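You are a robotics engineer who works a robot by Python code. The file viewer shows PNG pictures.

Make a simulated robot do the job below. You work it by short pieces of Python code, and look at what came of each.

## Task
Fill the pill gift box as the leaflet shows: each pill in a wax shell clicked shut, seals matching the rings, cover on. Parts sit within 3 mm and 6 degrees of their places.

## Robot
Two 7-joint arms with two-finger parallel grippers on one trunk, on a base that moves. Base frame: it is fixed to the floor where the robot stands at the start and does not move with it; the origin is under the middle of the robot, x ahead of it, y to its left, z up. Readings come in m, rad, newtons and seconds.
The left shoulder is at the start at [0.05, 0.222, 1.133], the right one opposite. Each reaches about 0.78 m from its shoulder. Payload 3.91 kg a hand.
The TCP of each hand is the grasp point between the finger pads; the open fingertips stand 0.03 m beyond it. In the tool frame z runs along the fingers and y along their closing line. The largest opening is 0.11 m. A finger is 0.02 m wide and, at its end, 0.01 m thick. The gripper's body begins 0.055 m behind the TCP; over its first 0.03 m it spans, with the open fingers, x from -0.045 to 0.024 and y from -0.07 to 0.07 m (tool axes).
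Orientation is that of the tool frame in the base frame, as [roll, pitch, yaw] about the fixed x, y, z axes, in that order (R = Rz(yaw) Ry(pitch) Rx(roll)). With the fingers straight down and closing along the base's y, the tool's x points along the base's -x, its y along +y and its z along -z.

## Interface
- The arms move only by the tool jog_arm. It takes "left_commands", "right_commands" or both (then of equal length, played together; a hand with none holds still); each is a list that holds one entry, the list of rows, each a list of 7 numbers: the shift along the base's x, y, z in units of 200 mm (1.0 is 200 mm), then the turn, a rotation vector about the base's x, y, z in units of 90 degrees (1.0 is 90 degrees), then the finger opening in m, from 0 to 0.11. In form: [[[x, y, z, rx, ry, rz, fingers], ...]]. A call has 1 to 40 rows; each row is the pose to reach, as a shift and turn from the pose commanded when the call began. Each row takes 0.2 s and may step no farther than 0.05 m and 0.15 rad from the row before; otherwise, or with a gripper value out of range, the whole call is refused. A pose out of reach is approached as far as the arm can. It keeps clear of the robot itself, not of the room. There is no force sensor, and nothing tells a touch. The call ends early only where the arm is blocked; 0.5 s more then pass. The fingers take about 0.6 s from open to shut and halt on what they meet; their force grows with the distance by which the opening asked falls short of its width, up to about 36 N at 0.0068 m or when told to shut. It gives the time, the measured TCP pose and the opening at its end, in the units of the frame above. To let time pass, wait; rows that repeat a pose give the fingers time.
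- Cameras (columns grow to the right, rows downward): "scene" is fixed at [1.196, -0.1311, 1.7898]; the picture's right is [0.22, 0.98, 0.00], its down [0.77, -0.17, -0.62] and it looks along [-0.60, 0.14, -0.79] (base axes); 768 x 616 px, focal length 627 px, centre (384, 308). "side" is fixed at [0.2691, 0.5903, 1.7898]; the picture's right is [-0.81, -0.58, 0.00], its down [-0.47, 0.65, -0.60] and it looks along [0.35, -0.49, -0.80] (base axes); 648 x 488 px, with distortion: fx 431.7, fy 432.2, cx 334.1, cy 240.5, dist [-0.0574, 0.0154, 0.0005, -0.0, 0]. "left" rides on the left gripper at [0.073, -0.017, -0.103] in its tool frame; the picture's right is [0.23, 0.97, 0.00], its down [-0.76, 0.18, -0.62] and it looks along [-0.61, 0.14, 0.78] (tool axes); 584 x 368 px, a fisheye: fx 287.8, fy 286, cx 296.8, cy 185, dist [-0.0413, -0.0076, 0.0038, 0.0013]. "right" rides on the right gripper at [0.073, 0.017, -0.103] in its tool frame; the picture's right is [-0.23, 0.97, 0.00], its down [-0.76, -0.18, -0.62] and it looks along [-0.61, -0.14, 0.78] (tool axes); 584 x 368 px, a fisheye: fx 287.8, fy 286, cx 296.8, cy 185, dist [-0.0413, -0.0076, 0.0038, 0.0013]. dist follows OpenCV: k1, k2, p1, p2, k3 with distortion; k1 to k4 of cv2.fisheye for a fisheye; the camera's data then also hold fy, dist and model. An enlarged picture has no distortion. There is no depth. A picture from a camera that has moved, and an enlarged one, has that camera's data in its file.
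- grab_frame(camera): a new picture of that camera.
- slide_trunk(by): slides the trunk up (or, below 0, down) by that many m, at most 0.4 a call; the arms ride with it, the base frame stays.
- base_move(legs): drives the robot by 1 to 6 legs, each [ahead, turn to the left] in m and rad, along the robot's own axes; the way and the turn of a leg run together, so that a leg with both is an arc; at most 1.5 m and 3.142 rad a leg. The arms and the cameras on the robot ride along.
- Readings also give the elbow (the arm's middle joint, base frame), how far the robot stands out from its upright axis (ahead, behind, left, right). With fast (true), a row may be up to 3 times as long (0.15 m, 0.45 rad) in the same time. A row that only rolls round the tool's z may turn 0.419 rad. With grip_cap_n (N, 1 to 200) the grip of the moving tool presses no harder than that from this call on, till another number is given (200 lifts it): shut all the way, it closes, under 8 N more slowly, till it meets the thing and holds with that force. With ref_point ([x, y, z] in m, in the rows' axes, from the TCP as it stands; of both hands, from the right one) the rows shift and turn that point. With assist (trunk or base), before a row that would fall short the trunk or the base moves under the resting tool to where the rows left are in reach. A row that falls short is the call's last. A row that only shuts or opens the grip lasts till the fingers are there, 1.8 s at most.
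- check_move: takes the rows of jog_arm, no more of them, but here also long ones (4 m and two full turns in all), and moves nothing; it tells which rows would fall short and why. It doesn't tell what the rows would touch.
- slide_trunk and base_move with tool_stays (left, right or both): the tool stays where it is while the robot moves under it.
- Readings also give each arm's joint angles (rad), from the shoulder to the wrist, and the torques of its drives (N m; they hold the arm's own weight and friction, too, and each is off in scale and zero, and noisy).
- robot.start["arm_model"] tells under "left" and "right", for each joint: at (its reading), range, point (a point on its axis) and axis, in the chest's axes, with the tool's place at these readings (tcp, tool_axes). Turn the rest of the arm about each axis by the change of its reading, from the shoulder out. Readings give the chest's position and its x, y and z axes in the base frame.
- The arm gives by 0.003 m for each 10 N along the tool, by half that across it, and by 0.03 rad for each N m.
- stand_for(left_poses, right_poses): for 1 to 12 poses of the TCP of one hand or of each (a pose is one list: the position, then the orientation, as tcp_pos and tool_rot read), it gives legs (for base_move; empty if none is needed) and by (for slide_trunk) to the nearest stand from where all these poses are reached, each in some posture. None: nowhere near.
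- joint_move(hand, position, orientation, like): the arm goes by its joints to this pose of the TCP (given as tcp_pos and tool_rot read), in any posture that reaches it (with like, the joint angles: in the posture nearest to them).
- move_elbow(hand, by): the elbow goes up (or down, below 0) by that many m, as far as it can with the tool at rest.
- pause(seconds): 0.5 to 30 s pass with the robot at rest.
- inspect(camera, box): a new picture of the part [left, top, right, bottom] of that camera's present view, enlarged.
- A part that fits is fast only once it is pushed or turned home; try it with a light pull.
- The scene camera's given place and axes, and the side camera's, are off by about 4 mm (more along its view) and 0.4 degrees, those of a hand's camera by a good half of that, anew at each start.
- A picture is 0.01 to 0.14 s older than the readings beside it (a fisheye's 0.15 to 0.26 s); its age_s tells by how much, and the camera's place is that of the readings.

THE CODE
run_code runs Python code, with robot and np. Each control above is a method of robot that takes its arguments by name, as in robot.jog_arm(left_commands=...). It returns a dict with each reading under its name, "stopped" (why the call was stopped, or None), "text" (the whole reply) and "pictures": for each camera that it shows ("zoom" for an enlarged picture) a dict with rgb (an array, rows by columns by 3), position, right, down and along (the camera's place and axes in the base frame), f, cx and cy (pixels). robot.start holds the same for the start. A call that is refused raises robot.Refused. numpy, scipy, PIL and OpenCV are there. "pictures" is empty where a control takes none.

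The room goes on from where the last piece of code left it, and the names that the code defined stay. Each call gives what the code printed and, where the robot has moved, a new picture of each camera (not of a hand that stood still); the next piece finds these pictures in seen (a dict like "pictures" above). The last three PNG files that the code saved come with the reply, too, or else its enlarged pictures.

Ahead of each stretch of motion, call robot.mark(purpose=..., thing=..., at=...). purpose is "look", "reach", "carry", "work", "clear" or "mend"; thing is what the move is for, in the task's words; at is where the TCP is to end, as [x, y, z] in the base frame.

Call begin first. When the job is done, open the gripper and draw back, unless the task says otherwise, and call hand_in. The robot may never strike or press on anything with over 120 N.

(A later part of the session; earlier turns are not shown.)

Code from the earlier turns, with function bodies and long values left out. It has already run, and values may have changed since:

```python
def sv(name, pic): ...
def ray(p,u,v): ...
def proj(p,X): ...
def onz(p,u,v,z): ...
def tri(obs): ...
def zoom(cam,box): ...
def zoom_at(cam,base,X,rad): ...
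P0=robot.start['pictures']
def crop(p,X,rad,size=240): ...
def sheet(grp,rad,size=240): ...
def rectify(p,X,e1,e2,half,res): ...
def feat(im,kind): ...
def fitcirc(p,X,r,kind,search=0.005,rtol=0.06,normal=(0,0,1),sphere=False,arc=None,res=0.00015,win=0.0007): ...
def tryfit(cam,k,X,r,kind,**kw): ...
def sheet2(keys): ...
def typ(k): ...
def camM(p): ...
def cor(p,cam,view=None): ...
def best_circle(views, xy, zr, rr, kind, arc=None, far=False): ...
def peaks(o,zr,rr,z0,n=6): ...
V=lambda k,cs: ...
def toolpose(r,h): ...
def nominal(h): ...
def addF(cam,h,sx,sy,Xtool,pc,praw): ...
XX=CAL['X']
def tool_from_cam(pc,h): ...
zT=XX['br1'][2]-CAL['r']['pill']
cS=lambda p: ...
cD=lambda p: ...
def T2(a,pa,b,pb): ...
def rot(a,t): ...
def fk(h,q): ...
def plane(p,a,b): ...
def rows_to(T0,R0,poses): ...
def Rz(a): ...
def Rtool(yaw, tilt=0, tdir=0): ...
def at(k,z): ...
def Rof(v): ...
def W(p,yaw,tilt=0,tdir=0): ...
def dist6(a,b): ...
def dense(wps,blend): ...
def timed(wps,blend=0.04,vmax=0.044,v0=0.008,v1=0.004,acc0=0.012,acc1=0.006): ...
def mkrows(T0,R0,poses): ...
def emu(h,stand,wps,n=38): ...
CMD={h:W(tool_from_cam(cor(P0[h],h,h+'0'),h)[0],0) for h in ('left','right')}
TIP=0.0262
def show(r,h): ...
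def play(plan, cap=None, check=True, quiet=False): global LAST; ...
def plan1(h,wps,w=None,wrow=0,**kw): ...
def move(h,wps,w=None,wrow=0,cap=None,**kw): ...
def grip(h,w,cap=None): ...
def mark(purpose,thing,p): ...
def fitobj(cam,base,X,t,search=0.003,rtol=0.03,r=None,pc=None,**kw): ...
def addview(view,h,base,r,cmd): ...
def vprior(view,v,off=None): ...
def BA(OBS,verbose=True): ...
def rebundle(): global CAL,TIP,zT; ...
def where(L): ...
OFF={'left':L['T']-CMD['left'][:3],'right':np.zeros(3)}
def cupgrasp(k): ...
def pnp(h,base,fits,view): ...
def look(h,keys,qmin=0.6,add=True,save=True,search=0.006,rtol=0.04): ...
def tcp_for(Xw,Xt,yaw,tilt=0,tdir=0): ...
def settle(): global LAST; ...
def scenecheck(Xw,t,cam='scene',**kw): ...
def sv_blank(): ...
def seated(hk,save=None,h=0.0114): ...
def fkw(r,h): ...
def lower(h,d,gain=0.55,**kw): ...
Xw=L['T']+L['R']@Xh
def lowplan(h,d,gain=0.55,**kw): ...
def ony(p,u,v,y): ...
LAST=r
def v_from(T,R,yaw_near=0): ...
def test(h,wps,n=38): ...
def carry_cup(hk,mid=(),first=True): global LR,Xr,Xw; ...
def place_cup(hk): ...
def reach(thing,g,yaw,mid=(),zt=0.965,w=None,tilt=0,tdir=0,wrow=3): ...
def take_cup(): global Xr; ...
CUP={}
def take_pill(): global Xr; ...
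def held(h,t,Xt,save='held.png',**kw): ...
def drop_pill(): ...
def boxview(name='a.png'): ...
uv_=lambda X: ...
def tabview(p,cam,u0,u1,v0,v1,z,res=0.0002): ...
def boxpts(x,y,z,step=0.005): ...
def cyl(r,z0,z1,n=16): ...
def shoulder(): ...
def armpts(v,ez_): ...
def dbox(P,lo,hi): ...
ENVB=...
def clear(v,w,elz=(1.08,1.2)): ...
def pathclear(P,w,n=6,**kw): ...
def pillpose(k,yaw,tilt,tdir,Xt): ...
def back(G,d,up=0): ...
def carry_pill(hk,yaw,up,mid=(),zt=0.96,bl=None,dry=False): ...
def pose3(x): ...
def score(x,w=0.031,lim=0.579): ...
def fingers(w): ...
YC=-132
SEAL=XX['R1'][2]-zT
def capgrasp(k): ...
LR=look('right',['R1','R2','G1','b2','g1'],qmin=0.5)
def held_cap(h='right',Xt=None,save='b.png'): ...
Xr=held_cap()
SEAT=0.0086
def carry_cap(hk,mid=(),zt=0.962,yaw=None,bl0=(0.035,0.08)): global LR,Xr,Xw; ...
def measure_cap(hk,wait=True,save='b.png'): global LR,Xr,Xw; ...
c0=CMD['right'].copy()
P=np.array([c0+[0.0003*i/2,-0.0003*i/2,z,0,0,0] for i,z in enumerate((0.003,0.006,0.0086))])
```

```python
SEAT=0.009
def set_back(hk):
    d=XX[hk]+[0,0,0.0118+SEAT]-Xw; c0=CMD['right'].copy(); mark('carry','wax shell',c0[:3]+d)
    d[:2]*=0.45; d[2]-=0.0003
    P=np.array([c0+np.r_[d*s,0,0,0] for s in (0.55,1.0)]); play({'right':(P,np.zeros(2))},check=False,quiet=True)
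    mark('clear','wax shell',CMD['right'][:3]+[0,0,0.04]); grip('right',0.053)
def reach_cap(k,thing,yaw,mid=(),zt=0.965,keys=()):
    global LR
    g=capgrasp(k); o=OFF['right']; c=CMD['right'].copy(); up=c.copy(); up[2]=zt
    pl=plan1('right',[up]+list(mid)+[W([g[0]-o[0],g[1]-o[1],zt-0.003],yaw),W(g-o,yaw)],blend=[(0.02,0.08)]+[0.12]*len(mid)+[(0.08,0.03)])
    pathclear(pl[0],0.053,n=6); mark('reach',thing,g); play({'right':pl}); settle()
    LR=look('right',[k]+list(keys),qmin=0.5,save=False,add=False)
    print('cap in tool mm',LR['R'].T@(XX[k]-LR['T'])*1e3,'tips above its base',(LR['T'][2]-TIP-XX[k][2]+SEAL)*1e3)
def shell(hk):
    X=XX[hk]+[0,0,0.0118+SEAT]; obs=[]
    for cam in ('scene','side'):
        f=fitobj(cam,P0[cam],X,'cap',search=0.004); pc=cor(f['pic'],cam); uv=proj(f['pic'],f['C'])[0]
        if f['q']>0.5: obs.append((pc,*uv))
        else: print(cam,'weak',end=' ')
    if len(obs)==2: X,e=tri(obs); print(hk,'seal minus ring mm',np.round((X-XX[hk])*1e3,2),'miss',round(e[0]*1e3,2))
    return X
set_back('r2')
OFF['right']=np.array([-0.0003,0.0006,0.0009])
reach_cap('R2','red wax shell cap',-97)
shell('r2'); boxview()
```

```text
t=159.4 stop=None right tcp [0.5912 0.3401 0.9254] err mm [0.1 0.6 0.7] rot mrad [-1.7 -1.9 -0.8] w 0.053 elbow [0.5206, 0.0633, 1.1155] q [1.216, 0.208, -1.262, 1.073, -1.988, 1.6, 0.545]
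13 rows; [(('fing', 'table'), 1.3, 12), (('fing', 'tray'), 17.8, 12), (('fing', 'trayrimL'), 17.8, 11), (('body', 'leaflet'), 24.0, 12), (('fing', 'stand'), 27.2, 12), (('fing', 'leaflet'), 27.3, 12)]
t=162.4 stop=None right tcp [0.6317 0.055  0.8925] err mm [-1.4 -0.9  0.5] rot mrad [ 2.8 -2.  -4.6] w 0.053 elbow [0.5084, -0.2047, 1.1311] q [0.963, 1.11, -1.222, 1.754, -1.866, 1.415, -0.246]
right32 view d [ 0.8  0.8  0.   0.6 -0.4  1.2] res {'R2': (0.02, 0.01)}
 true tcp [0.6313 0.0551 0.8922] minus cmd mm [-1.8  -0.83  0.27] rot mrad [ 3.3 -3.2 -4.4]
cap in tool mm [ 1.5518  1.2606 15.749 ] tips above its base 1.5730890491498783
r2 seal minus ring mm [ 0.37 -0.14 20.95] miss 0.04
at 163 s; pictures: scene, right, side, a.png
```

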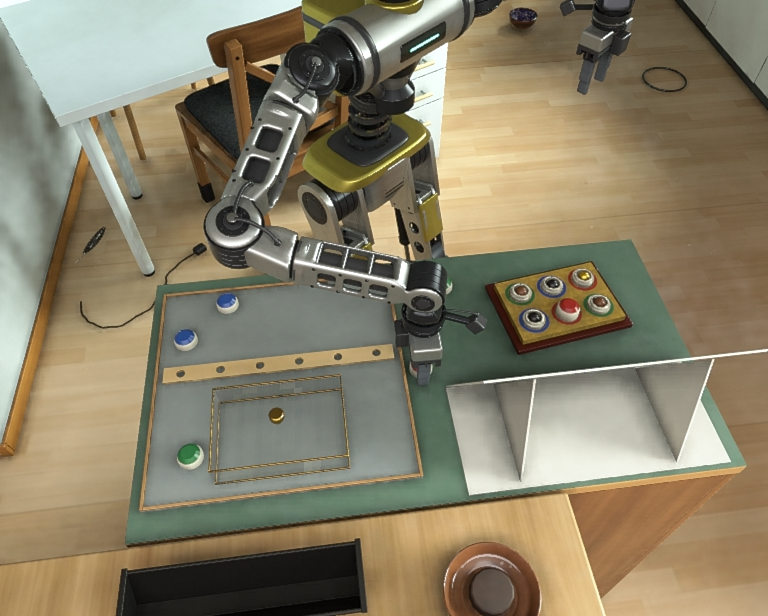

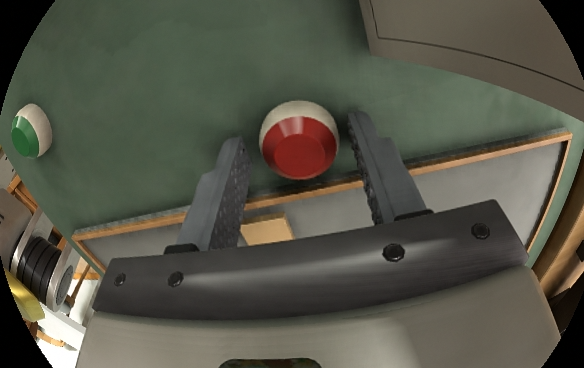

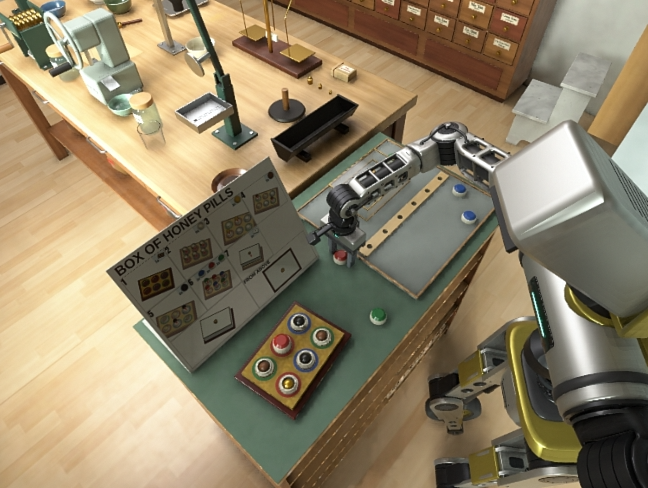

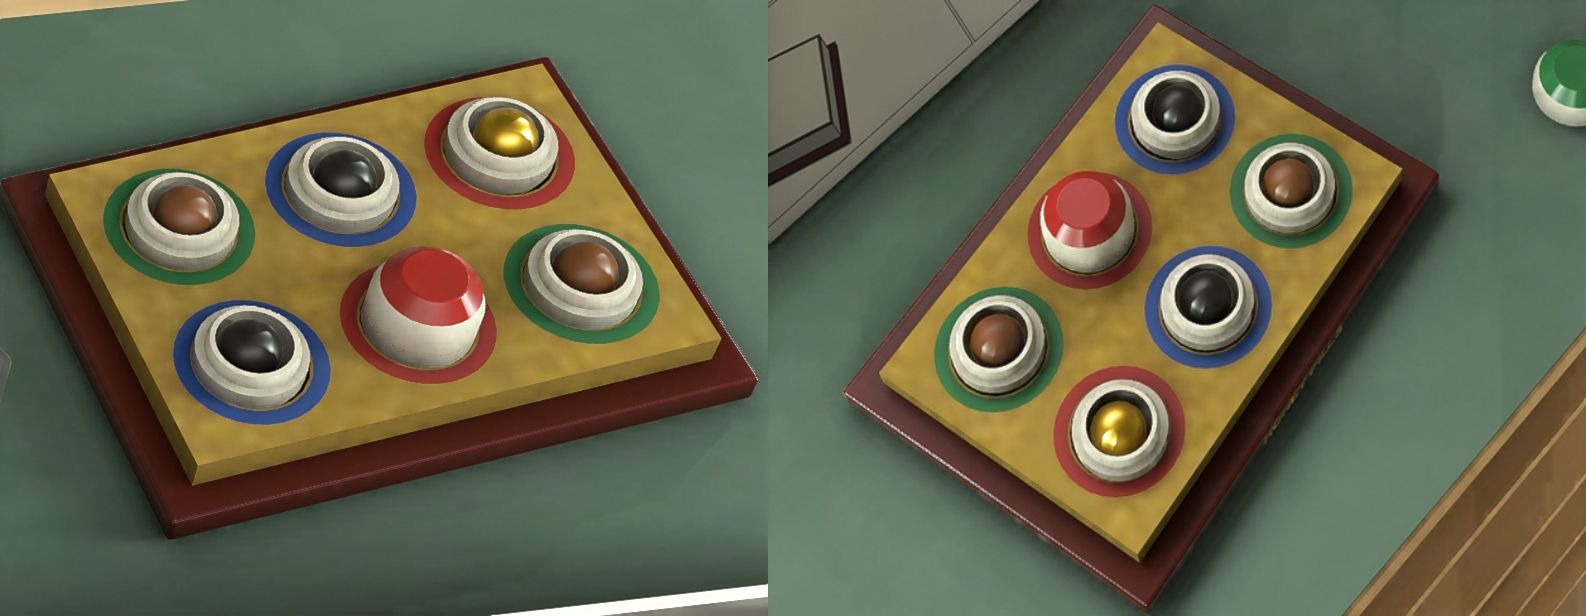

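```python
def take_cap():
    global Xr
    grip('right',0.0,cap=25); Xr=held_cap(save=None)
    assert 0.036<LAST['right_width']<0.041 and abs(Xr[0])<0.004
take_cap()
OFF['right']=np.array([0.0004,0.0002,0.0011])
carry_cap('r1',bl0=(0.03,0.06))
```

```text
t=163.6 stop=None right tcp [0.6315 0.055  0.8923] err mm [-1.6 -0.9  0.3] rot mrad [ 5.4 -5.3  3.4] w 0.0387 elbow [0.5084, -0.2047, 1.1311] q [0.962, 1.11, -1.222, 1.754, -1.866, 1.415, -0.253]
cap seal centre in tool mm [ 1.33 -0.04 16.17] q 0.87 top disc offset mm [-0.39 -0.29 -4.8 ] r 12.07 q 0.65
15 rows; [(('fing', 'table'), 14.1, 0), (('fing', 'trayrimL'), 18.2, 0), (('fing', 'tray'), 19.4, 0), (('body', 'leaflet'), 29.5, 0), (('fing', 'stand'), 31.3, 0)]
t=166.9 stop=None right tcp [0.5238 0.4022 0.9331] err mm [1.4 2.1 0.2] rot mrad [-1.1 -1.2  1.2] w 0.0387 elbow [0.4898, 0.1167, 1.1163] q [1.236, -0.002, -1.283, 0.995, -2.009, 1.62, 0.677]
right33 view d [ 1.1 -0.6  0.8  0.5 -1.  -1.3] res {'r1': (0.07, 0.06), 'b1': (0.08, 0.04), 'g2': (0.04, -0.03), 'r2': (0.03, 0.06), 'g1': (0.08, -0.04)}
 true tcp [0.5228 0.4014 0.9336] minus cmd mm [0.45 1.36 0.74] rot mrad [-2.2 -1.4  1.5]
cap seal centre in tool mm [ 1.4  -0.07 16.18] q 0.88 top disc offset mm [-0.73 -0.19 -4.8 ] r 12.24 q 0.48
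seal minus cup rim mm [ 0.09  1.19 17.17] w 0.0387 torques [15.76, -0.44, 4.65, 1.26, -0.28, 0.09, -0.11]
at 167 s; pictures: scene, right, side, b.png
```

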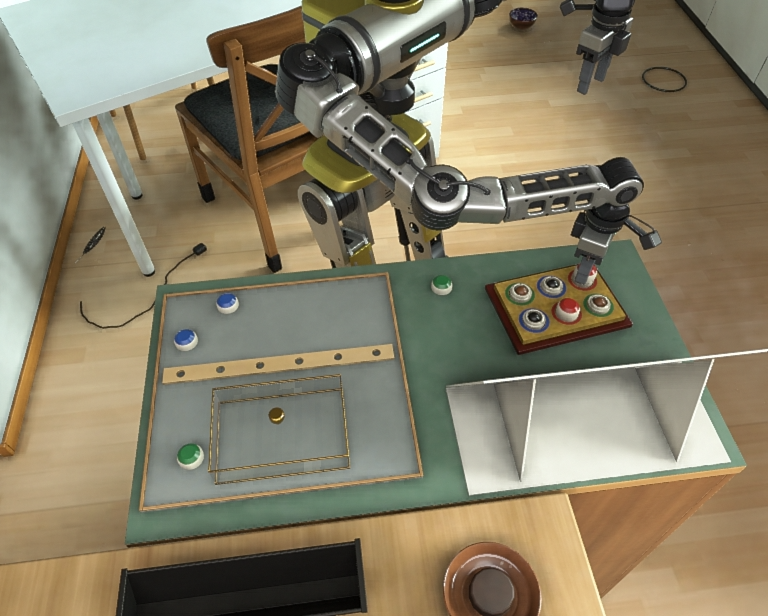

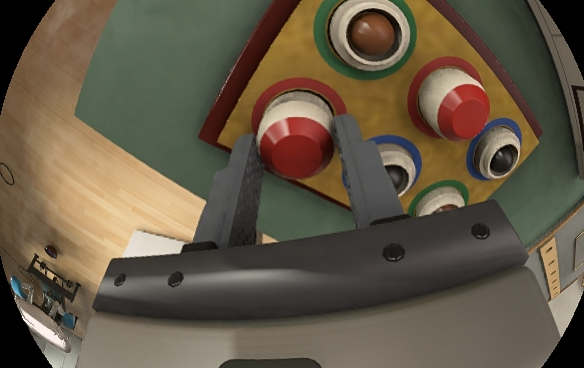

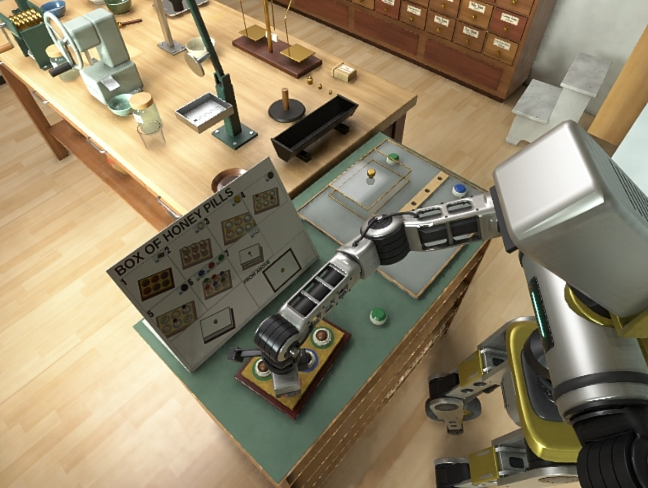

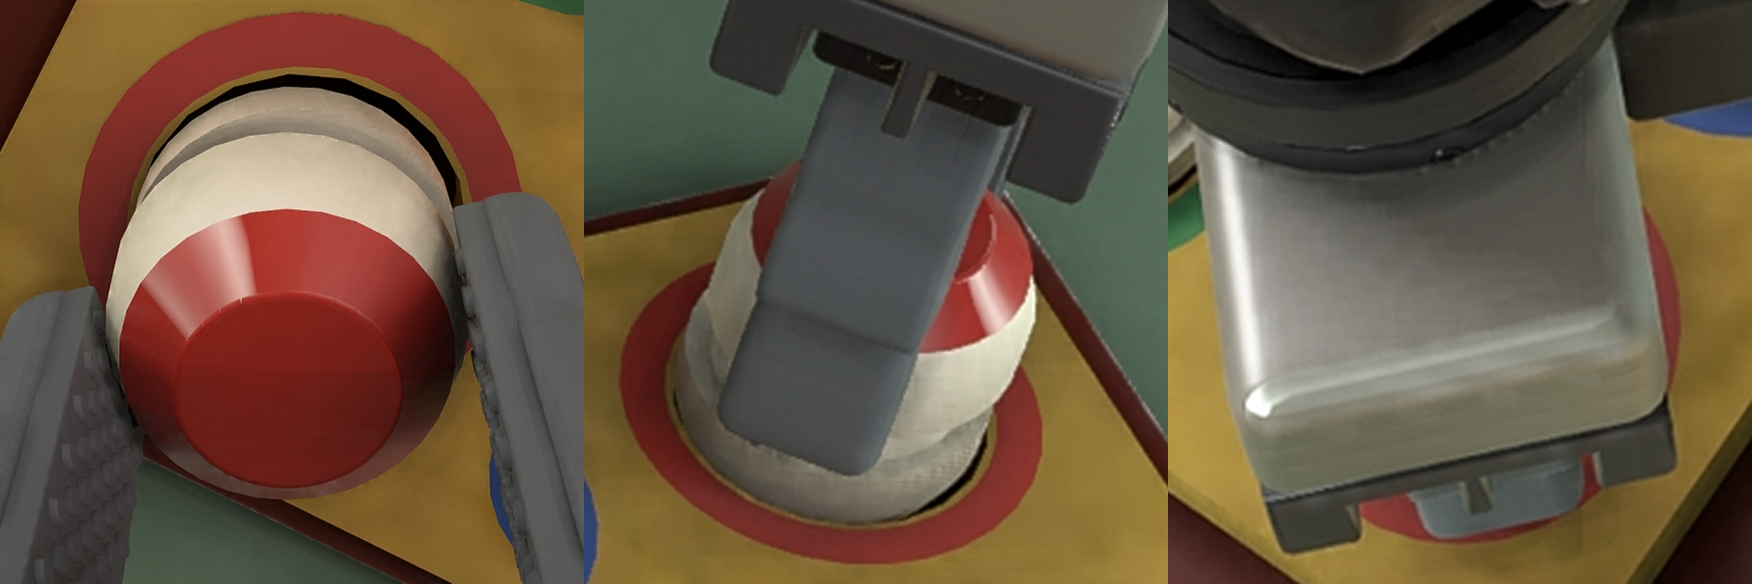

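```python
def press(hk,over=0.006):
    tgt=CUP[hk]*0.6+0.4*np.r_[XX[hk][:2],CUP[hk][2]]+[0,0,SEAT]; d=tgt-Xw; c0=CMD['right'].copy()
    g=np.sign(d[:2])*np.maximum(np.abs(d[:2])*0.45,np.abs(d[:2])-0.0011)
    mark('work','wax shell cap',c0[:3]+d)
    zs=np.linspace(0,d[2]-over,8)[1:]
    P=np.array([c0+np.r_[g*min(1,(i+1)/1.5),z,0,0,0] for i,z in enumerate(zs)])
    play({'right':(P,np.zeros(len(P)))},check=False); print('torques',LAST['right_joint torques'])
    c1=CMD['right'].copy(); mark('work','wax shell cap',c0[:3]+d+[0,0,0.0035])
    P=np.array([c1+[0,0,(over+0.0035)*s,0,0,0] for s in (0.35,0.7,1.0)])
    play({'right':(P,np.zeros(3))},check=False,quiet=True)
    measure_cap(hk)
press('r1')
```

```text
t=168.9 stop=None right tcp [0.5221 0.401  0.9239] err mm [-0.5  1.5  5.2] rot mrad [-0.9 -4.  -0.8] w 0.0387 elbow [0.488, 0.1169, 1.1151] q [1.222, -0.002, -1.29, 0.988, -2.018, 1.602, 0.674]
torques [10.11, -1.23, 2.63, 0.81, -0.05, -0.47, -0.1]
right34 view d [ 0.4 -0.6  0.7 -0.4 -0.3  0.4] res {'r1': (0.03, 0.08), 'b1': (0.07, 0.03), 'g2': (0.03, -0.01), 'r2': (0.03, 0.03), 'g1': (0.02, -0.07)}
 true tcp [0.5233 0.3997 0.9288] minus cmd mm [0.71 0.18 0.65] rot mrad [-0.8 -1.4  1.8]
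cap seal centre in tool mm [ 1.4  -0.04 16.15] q 0.86 top disc offset mm [-0.85 -0.18 -4.8 ] r 12.3 q 0.47
seal minus cup rim mm [ 0.56 -0.54 12.44] w 0.0387 torques [15.42, -1.07, 4.68, 1.06, -0.28, 0.04, -0.09]
at 170 s; pictures: scene, right, side, b.png
```

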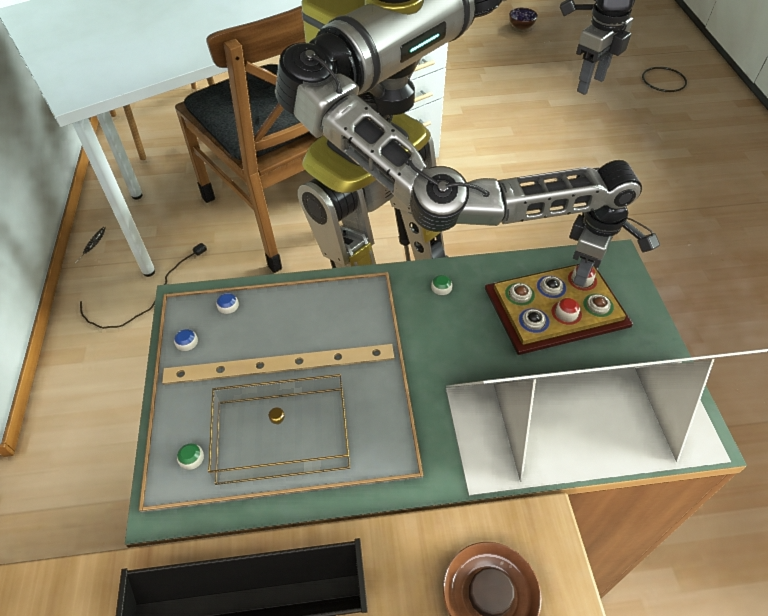

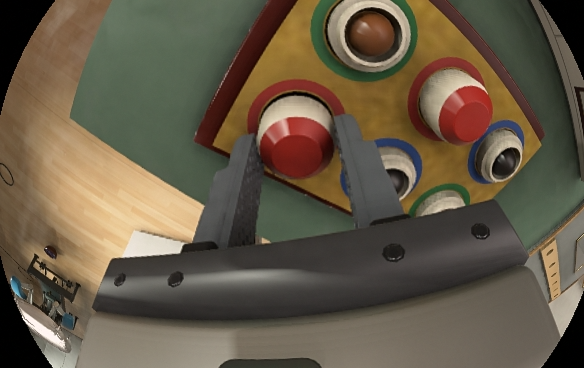

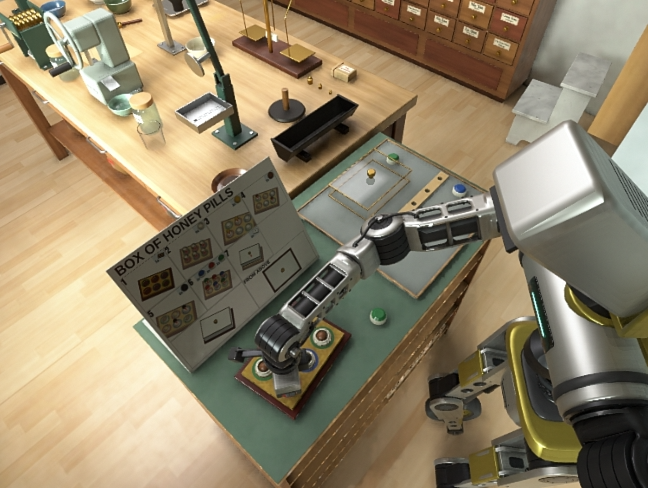

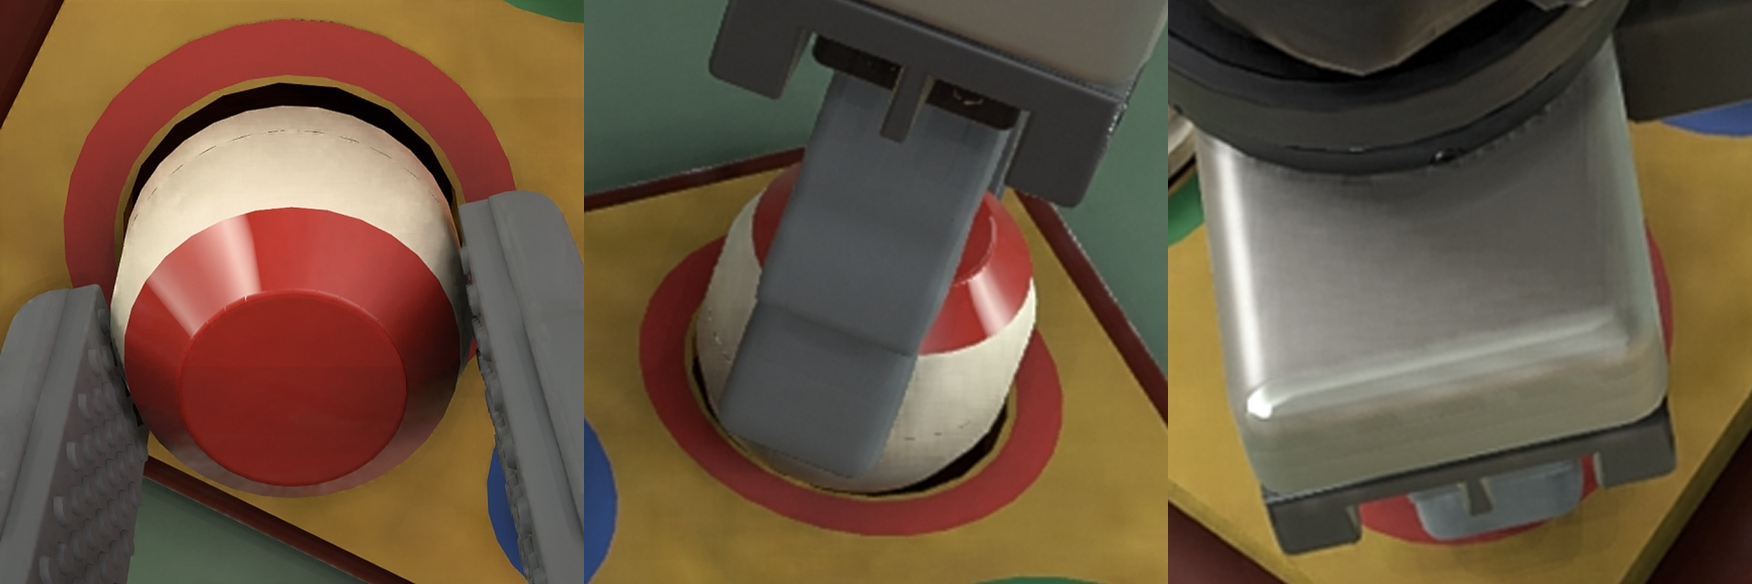

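```python
set_back('r1')
OFF['right']=np.array([-0.0008,0.0006,0.0008])
reach_cap('G1','green wax shell cap',YC,keys=['g1','b2'])
shell('r1'); boxview()
```

```text
t=171.8 stop=None right tcp [0.5239 0.3991 0.9256] err mm [ 1.  -0.6  1.1] rot mrad [ 1.9 -0.9  1.2] w 0.0528 elbow [0.4888, 0.1123, 1.1148] q [1.222, 0.005, -1.29, 0.998, -2.014, 1.602, 0.675]
13 rows; [(('fing', 'table'), 1.4, 12), (('fing', 'tray'), 68.9, 12), (('fing', 'trayrimL'), 68.9, 11), (('body', 'trayrimL'), 83.5, 12), (('body', 'table'), 84.1, 12), (('body', 'tray'), 87.5, 12)]
t=174.9 stop=None right tcp [0.4606 0.1442 0.8921] err mm [-1.8  1.1  0. ] rot mrad [-1.1 -1.2  1.2] w 0.0528 elbow [0.5219, -0.1375, 1.0902] q [0.929, 0.85, -1.342, 2.166, -2.061, 1.58, 1.002]
g1 no fit -2.9763090731617154 is not a number from 0 to 368
b2 no fit -127.27671516953005 is not a number from 0 to 368
right35 view d [ 0.5  0.7  0.4  0.6 -1.1  0.1] res {'G1': (0.03, -0.01)}
 true tcp [0.4612 0.1436 0.8924] minus cmd mm [-1.21  0.44  0.32] rot mrad [ 0.6 -0.7  1.7]
cap in tool mm [ 0.3751  0.2    15.8851] tips above its base 1.7181434594105705
r1 seal minus ring mm [-0.83 -0.15 21.09] miss 0.02
at 175 s; pictures: scene, right, side, a.png
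```

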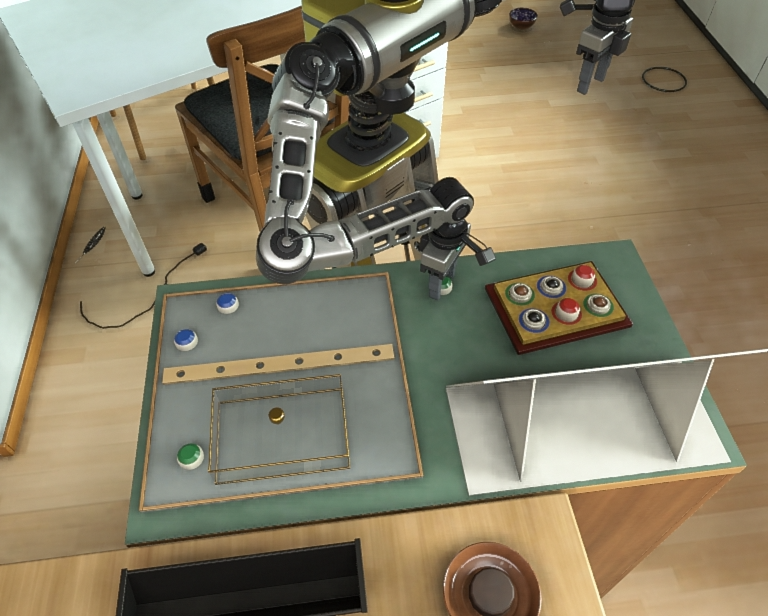

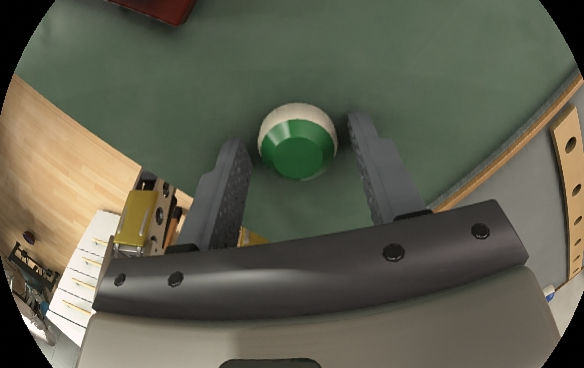

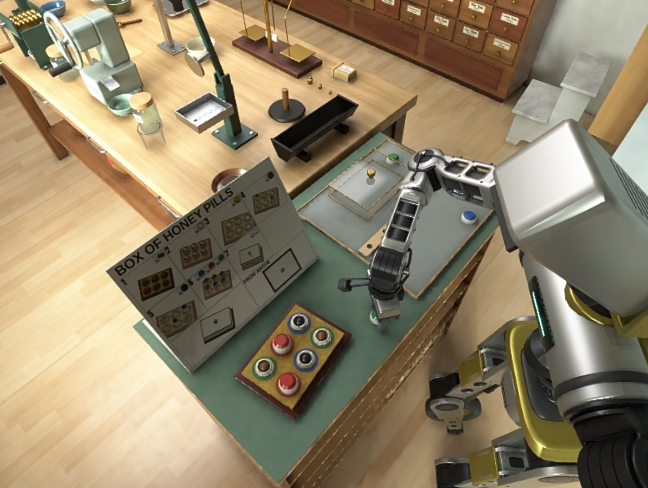

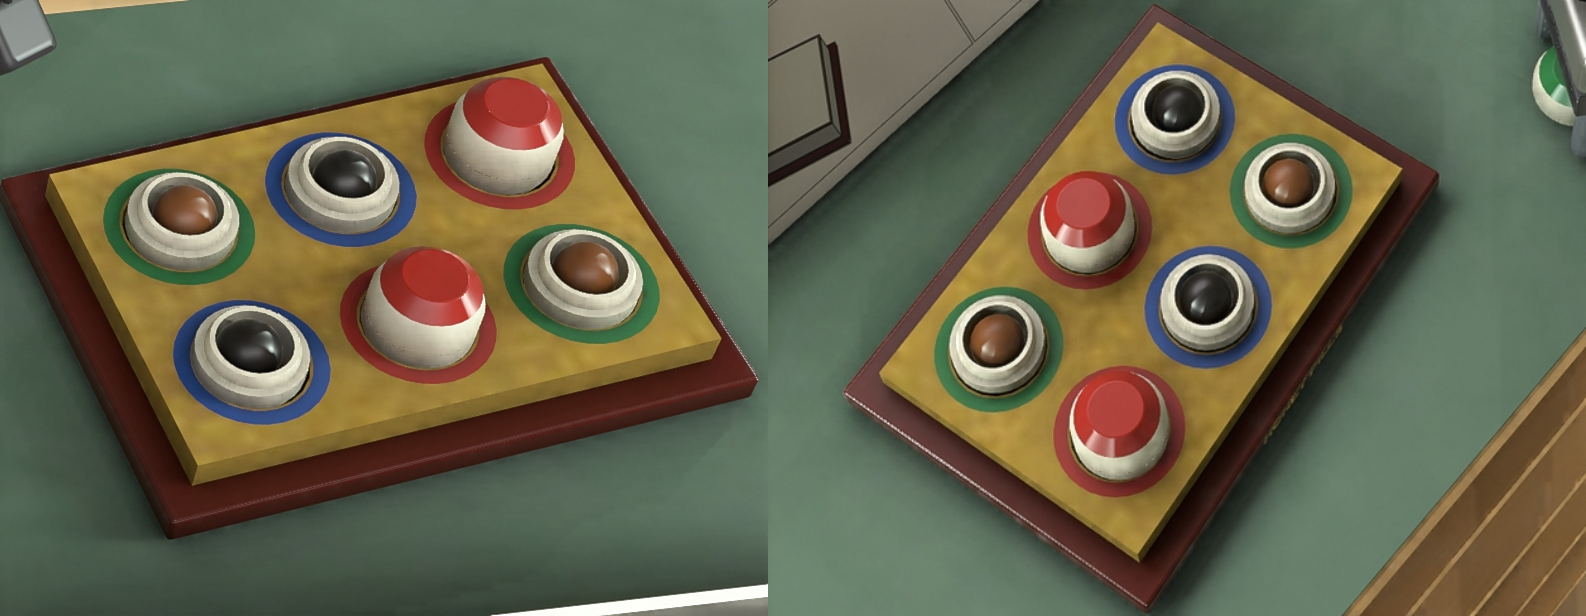

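```python
take_cap()
OFF['right']=np.array([0.0005,0.0005,0.0011])
carry_cap('g2',bl0=(0.03,0.06))
```

```text
t=176.3 stop=None right tcp [0.4605 0.1441 0.892 ] err mm [-1.9  1.  -0.1] rot mrad [ 1.9 -0.9  1.2] w 0.0393 elbow [0.5204, -0.1371, 1.0891] q [0.929, 0.852, -1.342, 2.166, -2.063, 1.58, 1.004]
cap seal centre in tool mm [-0.06 -0.1  16.73] q 0.89 top disc offset mm [-0.45 -0.05 -4.8 ] r 11.88 q 0.44
13 rows; [(('fing', 'table'), 14.5, 0), (('fing', 'trayrimL'), 73.0, 0), (('fing', 'tray'), 73.6, 0), (('body', 'trayrimL'), 95.1, 0), (('body', 'table'), 97.2, 0)]
t=179.4 stop=None right tcp [0.5897 0.4044 0.9328] err mm [ 0.7  1.2 -0.7] rot mrad [-1.1 -1.2  1.2] w 0.0393 elbow [0.4815, 0.1393, 1.1445] q [1.321, -0.084, -1.306, 0.599, -1.946, 1.522, 0.398]
right36 view d [ 1.   0.4 -1.2 -0.8 -0.6 -0.2] res {'g2': (0.09, -0.03), 'r1': (0.18, 0.03), 'r2': (0.06, 0.05), 'b1': (0.08, -0.0), 'b2': (0.08, 0.02)}
 true tcp [0.5901 0.4038 0.9338] minus cmd mm [1.13 0.52 0.29] rot mrad [ 0.5 -2.6  2.2]
cap seal centre in tool mm [-0.01 -0.11 16.7 ] q 0.81 top disc offset mm [-0.85 -0.11 -4.8 ] r 12.16 q 0.64
seal minus cup rim mm [ 0.69  0.07 16.76] w 0.0393 torques [16.65, 0.0, 3.47, 0.82, -0.28, 0.11, -0.13]
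at 180 s; pictures: scene, right, side, b.png
```

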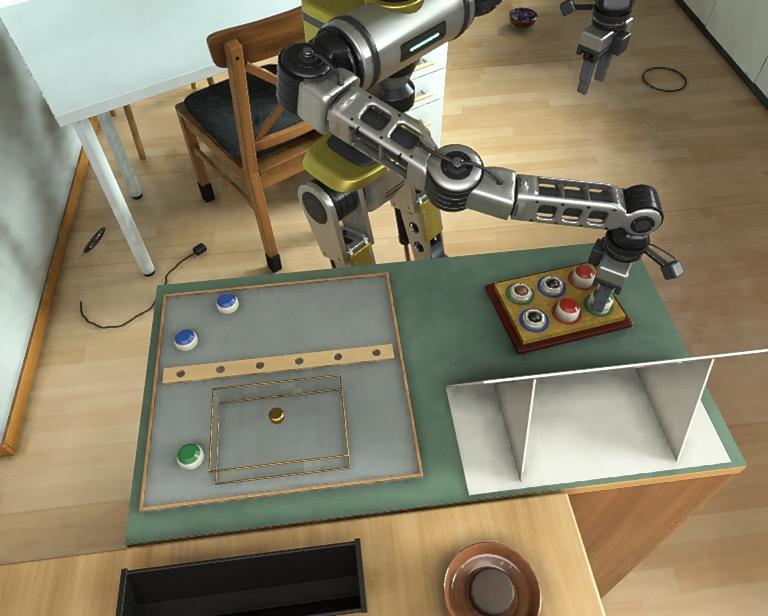

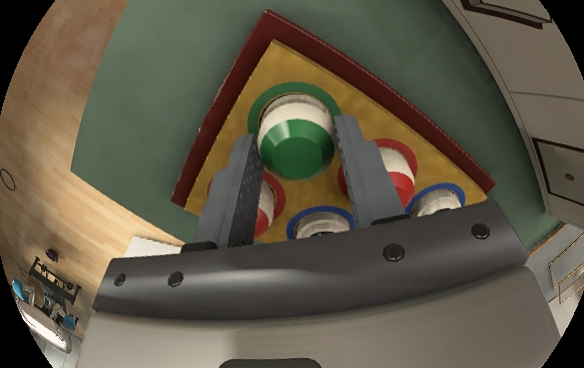

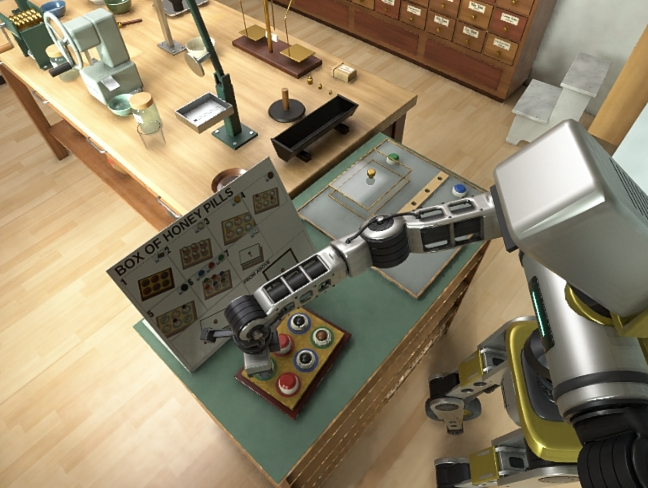

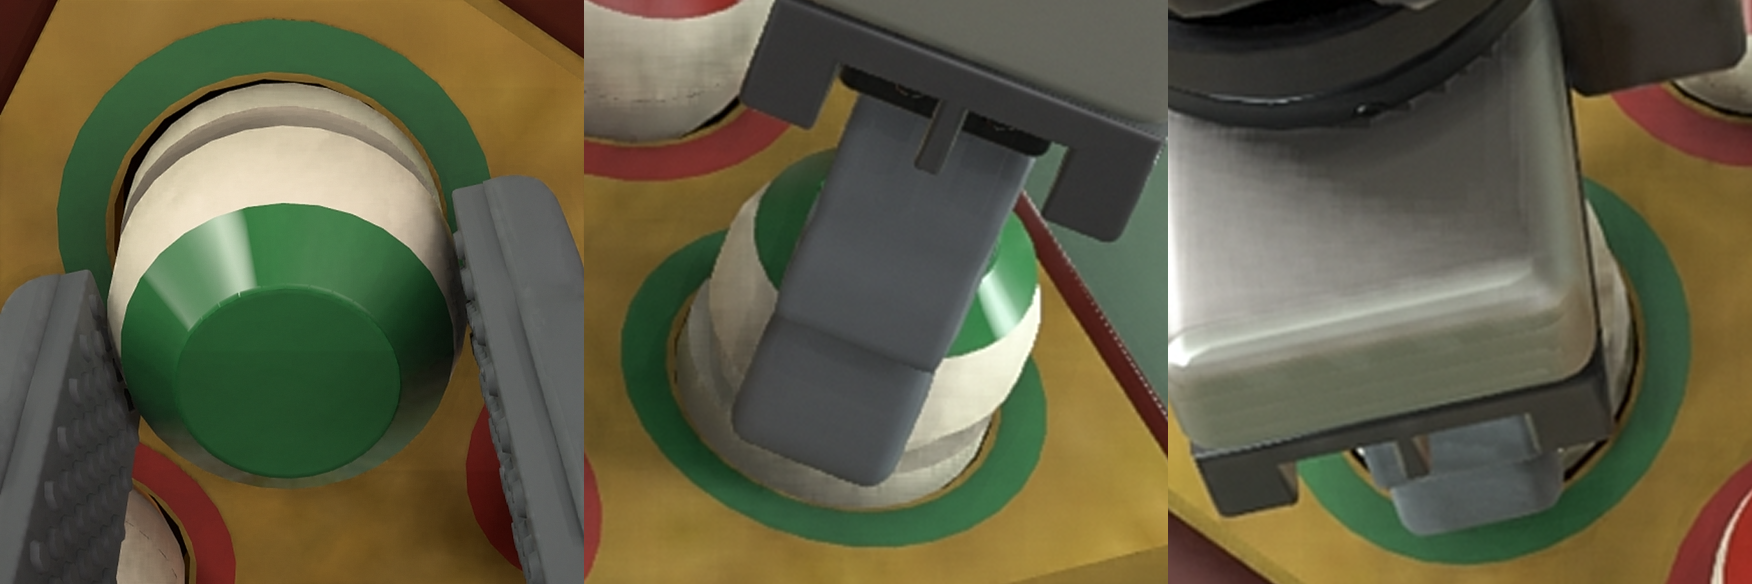

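```python
press('g2')
```

```text
t=181.4 stop=None right tcp [0.5901 0.4035 0.9253] err mm [1.5 0.2 5.6] rot mrad [ 2.6 -3.1  2.2] w 0.0393 elbow [0.4711, 0.1395, 1.1422] q [1.309, -0.094, -1.312, 0.579, -1.951, 1.501, 0.391]
torques [10.35, -0.47, 1.9, 0.29, -0.1, -0.27, -0.06]
right37 view d [ 1.1 -0.7  0.6  0.7 -0.8 -0.8] res {'g2': (0.06, -0.03), 'r1': (0.07, 0.06), 'r2': (0.07, 0.05), 'b1': (0.05, 0.07), 'b2': (0.04, 0.02)}
 true tcp [0.5881 0.4031 0.9303] minus cmd mm [-0.47 -0.24  1.14] rot mrad [ 0.7 -0.4  2.1]
cap seal centre in tool mm [ 0.02 -0.11 16.74] q 0.82 top disc offset mm [-0.79 -0.19 -4.8 ] r 12.24 q 0.79
seal minus cup rim mm [-1.34 -0.58 13.32] w 0.0393 torques [16.9, -0.82, 3.46, 0.76, -0.29, 0.06, -0.11]
at 183 s; pictures: scene, right, side, b.png
```

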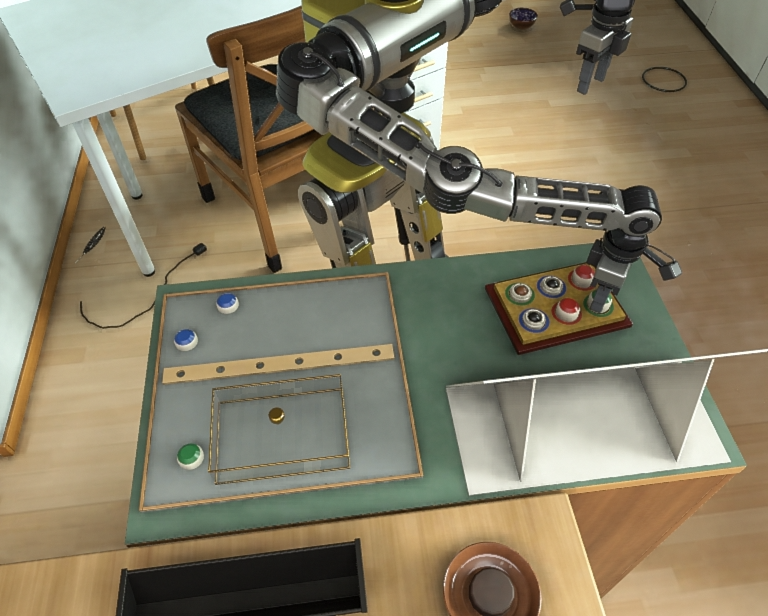

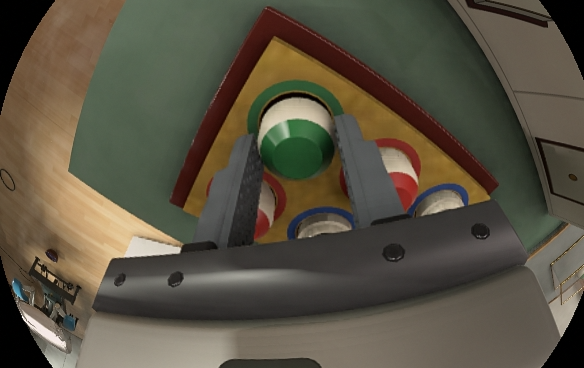

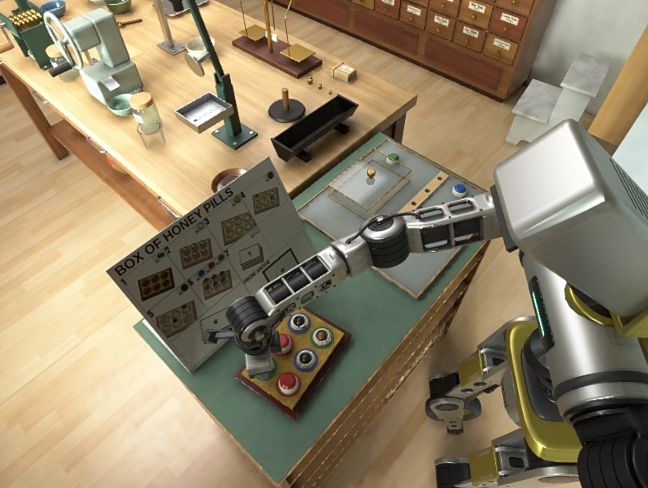

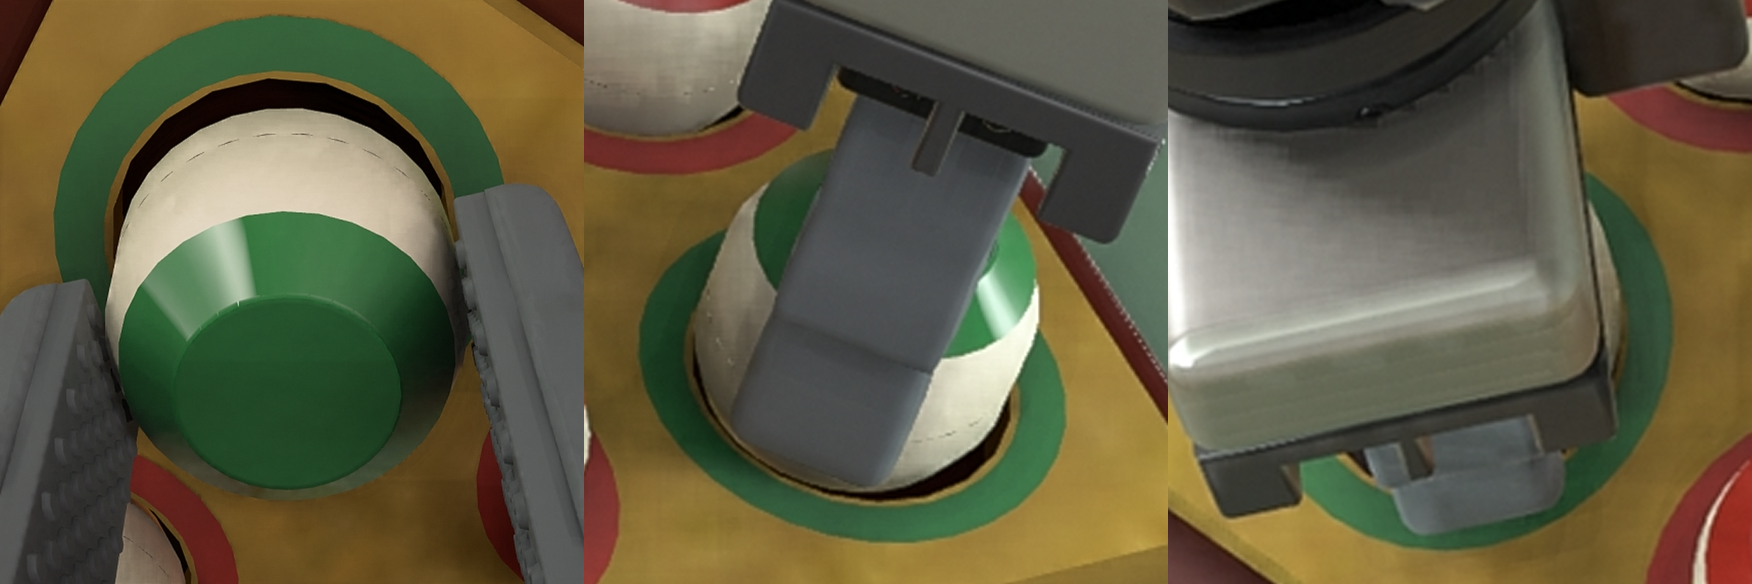

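```python
ENVB['trayrimF']=((0.402,-0.343,zT),(0.410,0.088,0.8742)); ENVB['trayrimR']=((0.402,-0.344,zT),(0.8228,-0.336,0.8742)); ENVB['strip']=((0.572,-0.327,zT),(0.602,0.075,0.876))
set_back('g2')
OFF['right']=np.array([-0.0005,0.0004,0.0005])
reach_cap('B2','blue wax shell cap',-160,mid=[W([0.52,-0.12,0.965],-150)],keys=['B1'])
shell('g2'); boxview()
```

```text
t=184.3 stop=None right tcp [0.5881 0.4025 0.9264] err mm [-0.8 -1.4  1.9] rot mrad [ 4.  -1.5  3.2] w 0.0531 elbow [0.476, 0.1377, 1.1411] q [1.309, -0.084, -1.314, 0.602, -1.948, 1.508, 0.403]
22 rows; [(('fing', 'tray'), 0.8, 21), (('fing', 'trayrimF'), 7.7, 21), (('fing', 'table'), 7.8, 21), (('fing', 'strip'), 61.9, 10), (('fing', 'trayrimL'), 62.8, 9), (('fing', 'trayrimR'), 77.4, 21)]
t=189.2 stop=None right tcp [ 0.418  -0.2617  0.8977] err mm [-1.2  0.5 -0.7] rot mrad [ 2.8 -0.1 -2.1] w 0.0531 elbow [0.2608, -0.3352, 1.3191] q [0.939, 2.307, -1.934, 2.255, -1.784, 0.66, 0.199]
right38 view d [ 0.1 -1.2 -0.4  1.3 -0.   0.6] res {'B2': (0.07, 0.05), 'B1': (0.1, 0.04)}
 true tcp [ 0.4185 -0.2609  0.8979] minus cmd mm [-0.7   1.27 -0.55] rot mrad [ 2.7  1.  -0.9]
cap in tool mm [-0.1117  0.9291 15.3096] tips above its base 1.1456052563330044
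g2 seal minus ring mm [-0.22 -0.71 21.11] miss 0.03
at 190 s; pictures: scene, right, side, a.png
```

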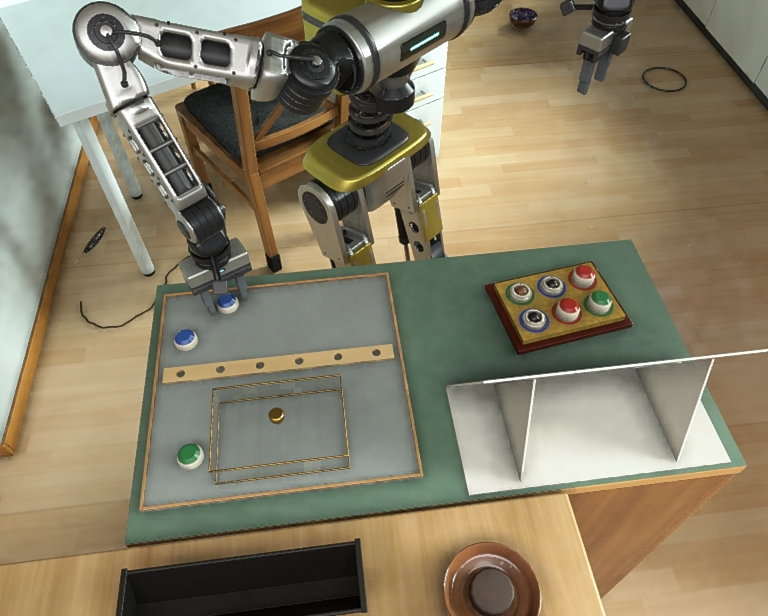

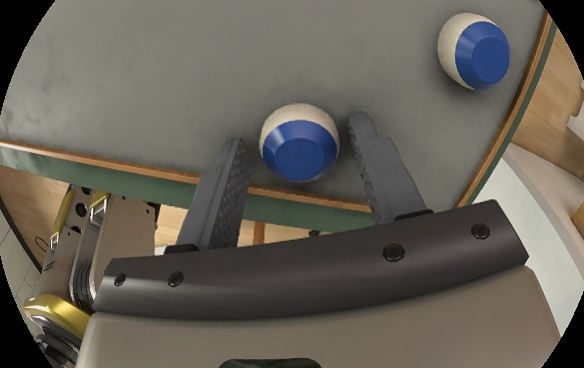

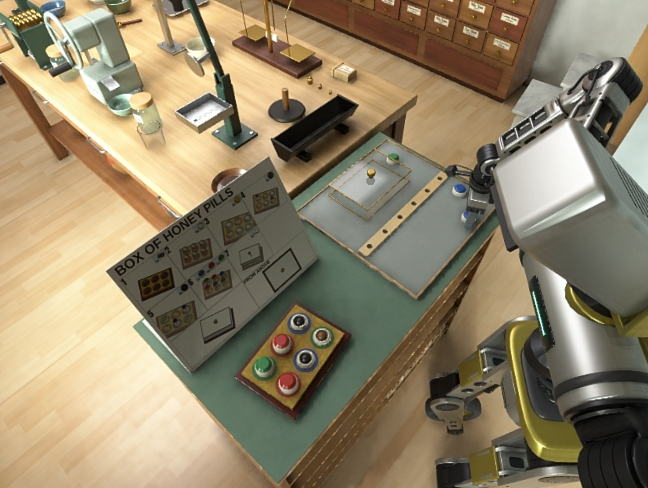

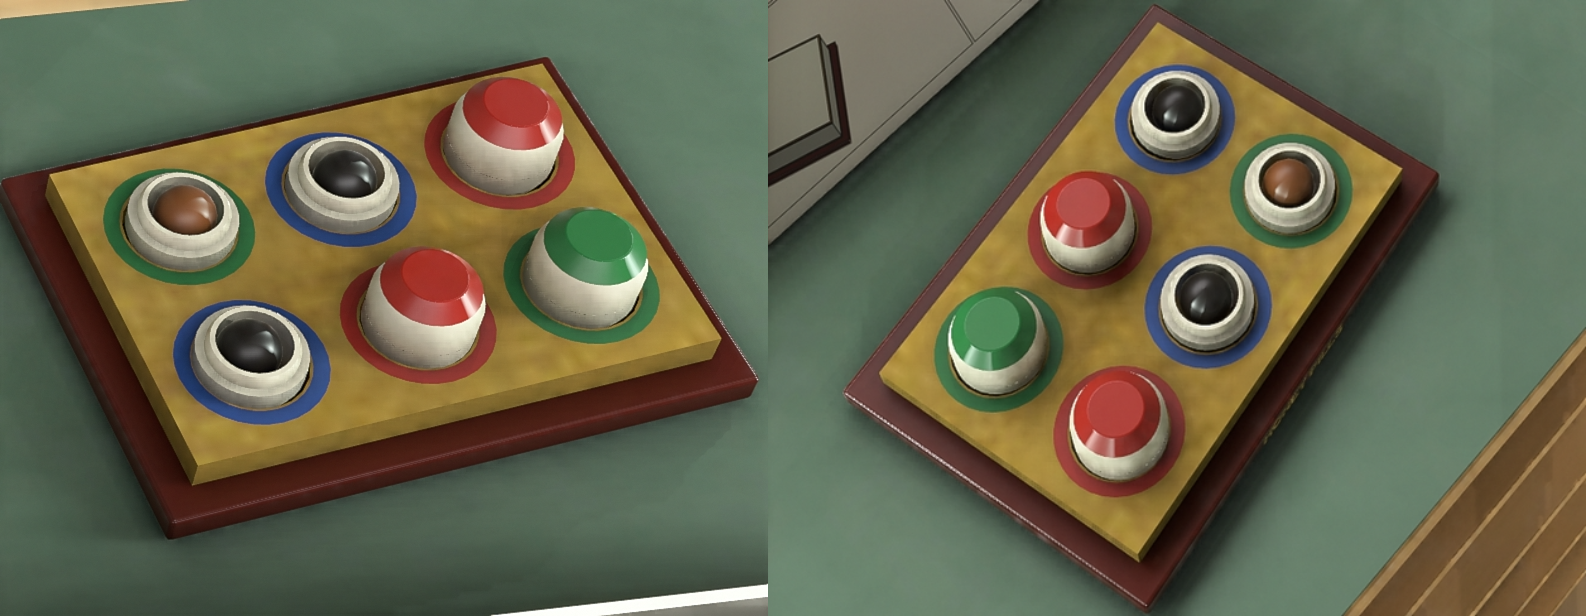

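```python
take_cap()
OFF['right']=np.array([0.0001,0.0005,0.0012])
carry_cap('b1',mid=[W([0.52,-0.12,0.962],-150)],bl0=(0.035,0.06))
```

```text
t=190.4 stop=None right tcp [ 0.418  -0.2619  0.8977] err mm [-1.2  0.3 -0.7] rot mrad [ 2.8 -0.1 -2.1] w 0.0395 elbow [0.2608, -0.3352, 1.3191] q [0.939, 2.307, -1.934, 2.255, -1.784, 0.66, 0.197]
cap seal centre in tool mm [-0.07 -0.19 15.06] q 0.85 top disc offset mm [-0.74 -0.33 -4.8 ] r 12.4 q 0.57
20 rows; [(('fing', 'tray'), 14.7, 0), (('fing', 'trayrimF'), 15.5, 0), (('fing', 'table'), 21.7, 0), (('fing', 'trayrimL'), 59.8, 8), (('fing', 'strip'), 63.5, 7)]
t=194.8 stop=None right tcp [0.5289 0.3367 0.9323] err mm [0.2 0.5 0.5] rot mrad [ 0.3 -1.1 -4.8] w 0.0395 elbow [0.5258, 0.0463, 1.1056] q [1.192, 0.25, -1.304, 1.346, -1.967, 1.644, 0.775]
right39 view d [0.7 0.  0.5 1.  0.3 0.1] res {'b1': (0.03, 0.08), 'r1': (0.06, 0.06), 'r2': (0.04, 0.07), 'g1': (0.08, -0.03), 'g2': (0.03, 0.03)}
 true tcp [0.5296 0.3365 0.9314] minus cmd mm [ 0.92  0.29 -0.4 ] rot mrad [ 1.1 -1.2 -3.8]
cap seal centre in tool mm [-0.07 -0.11 15.02] q 0.84 top disc offset mm [-0.75 -0.2  -4.8 ] r 12.24 q 0.82
seal minus cup rim mm [ 0.89 -0.24 15.98] w 0.0395 torques [14.96, 0.38, 5.66, 0.97, -0.26, 0.1, -0.11]
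at 195 s; pictures: scene, right, side, b.png
```

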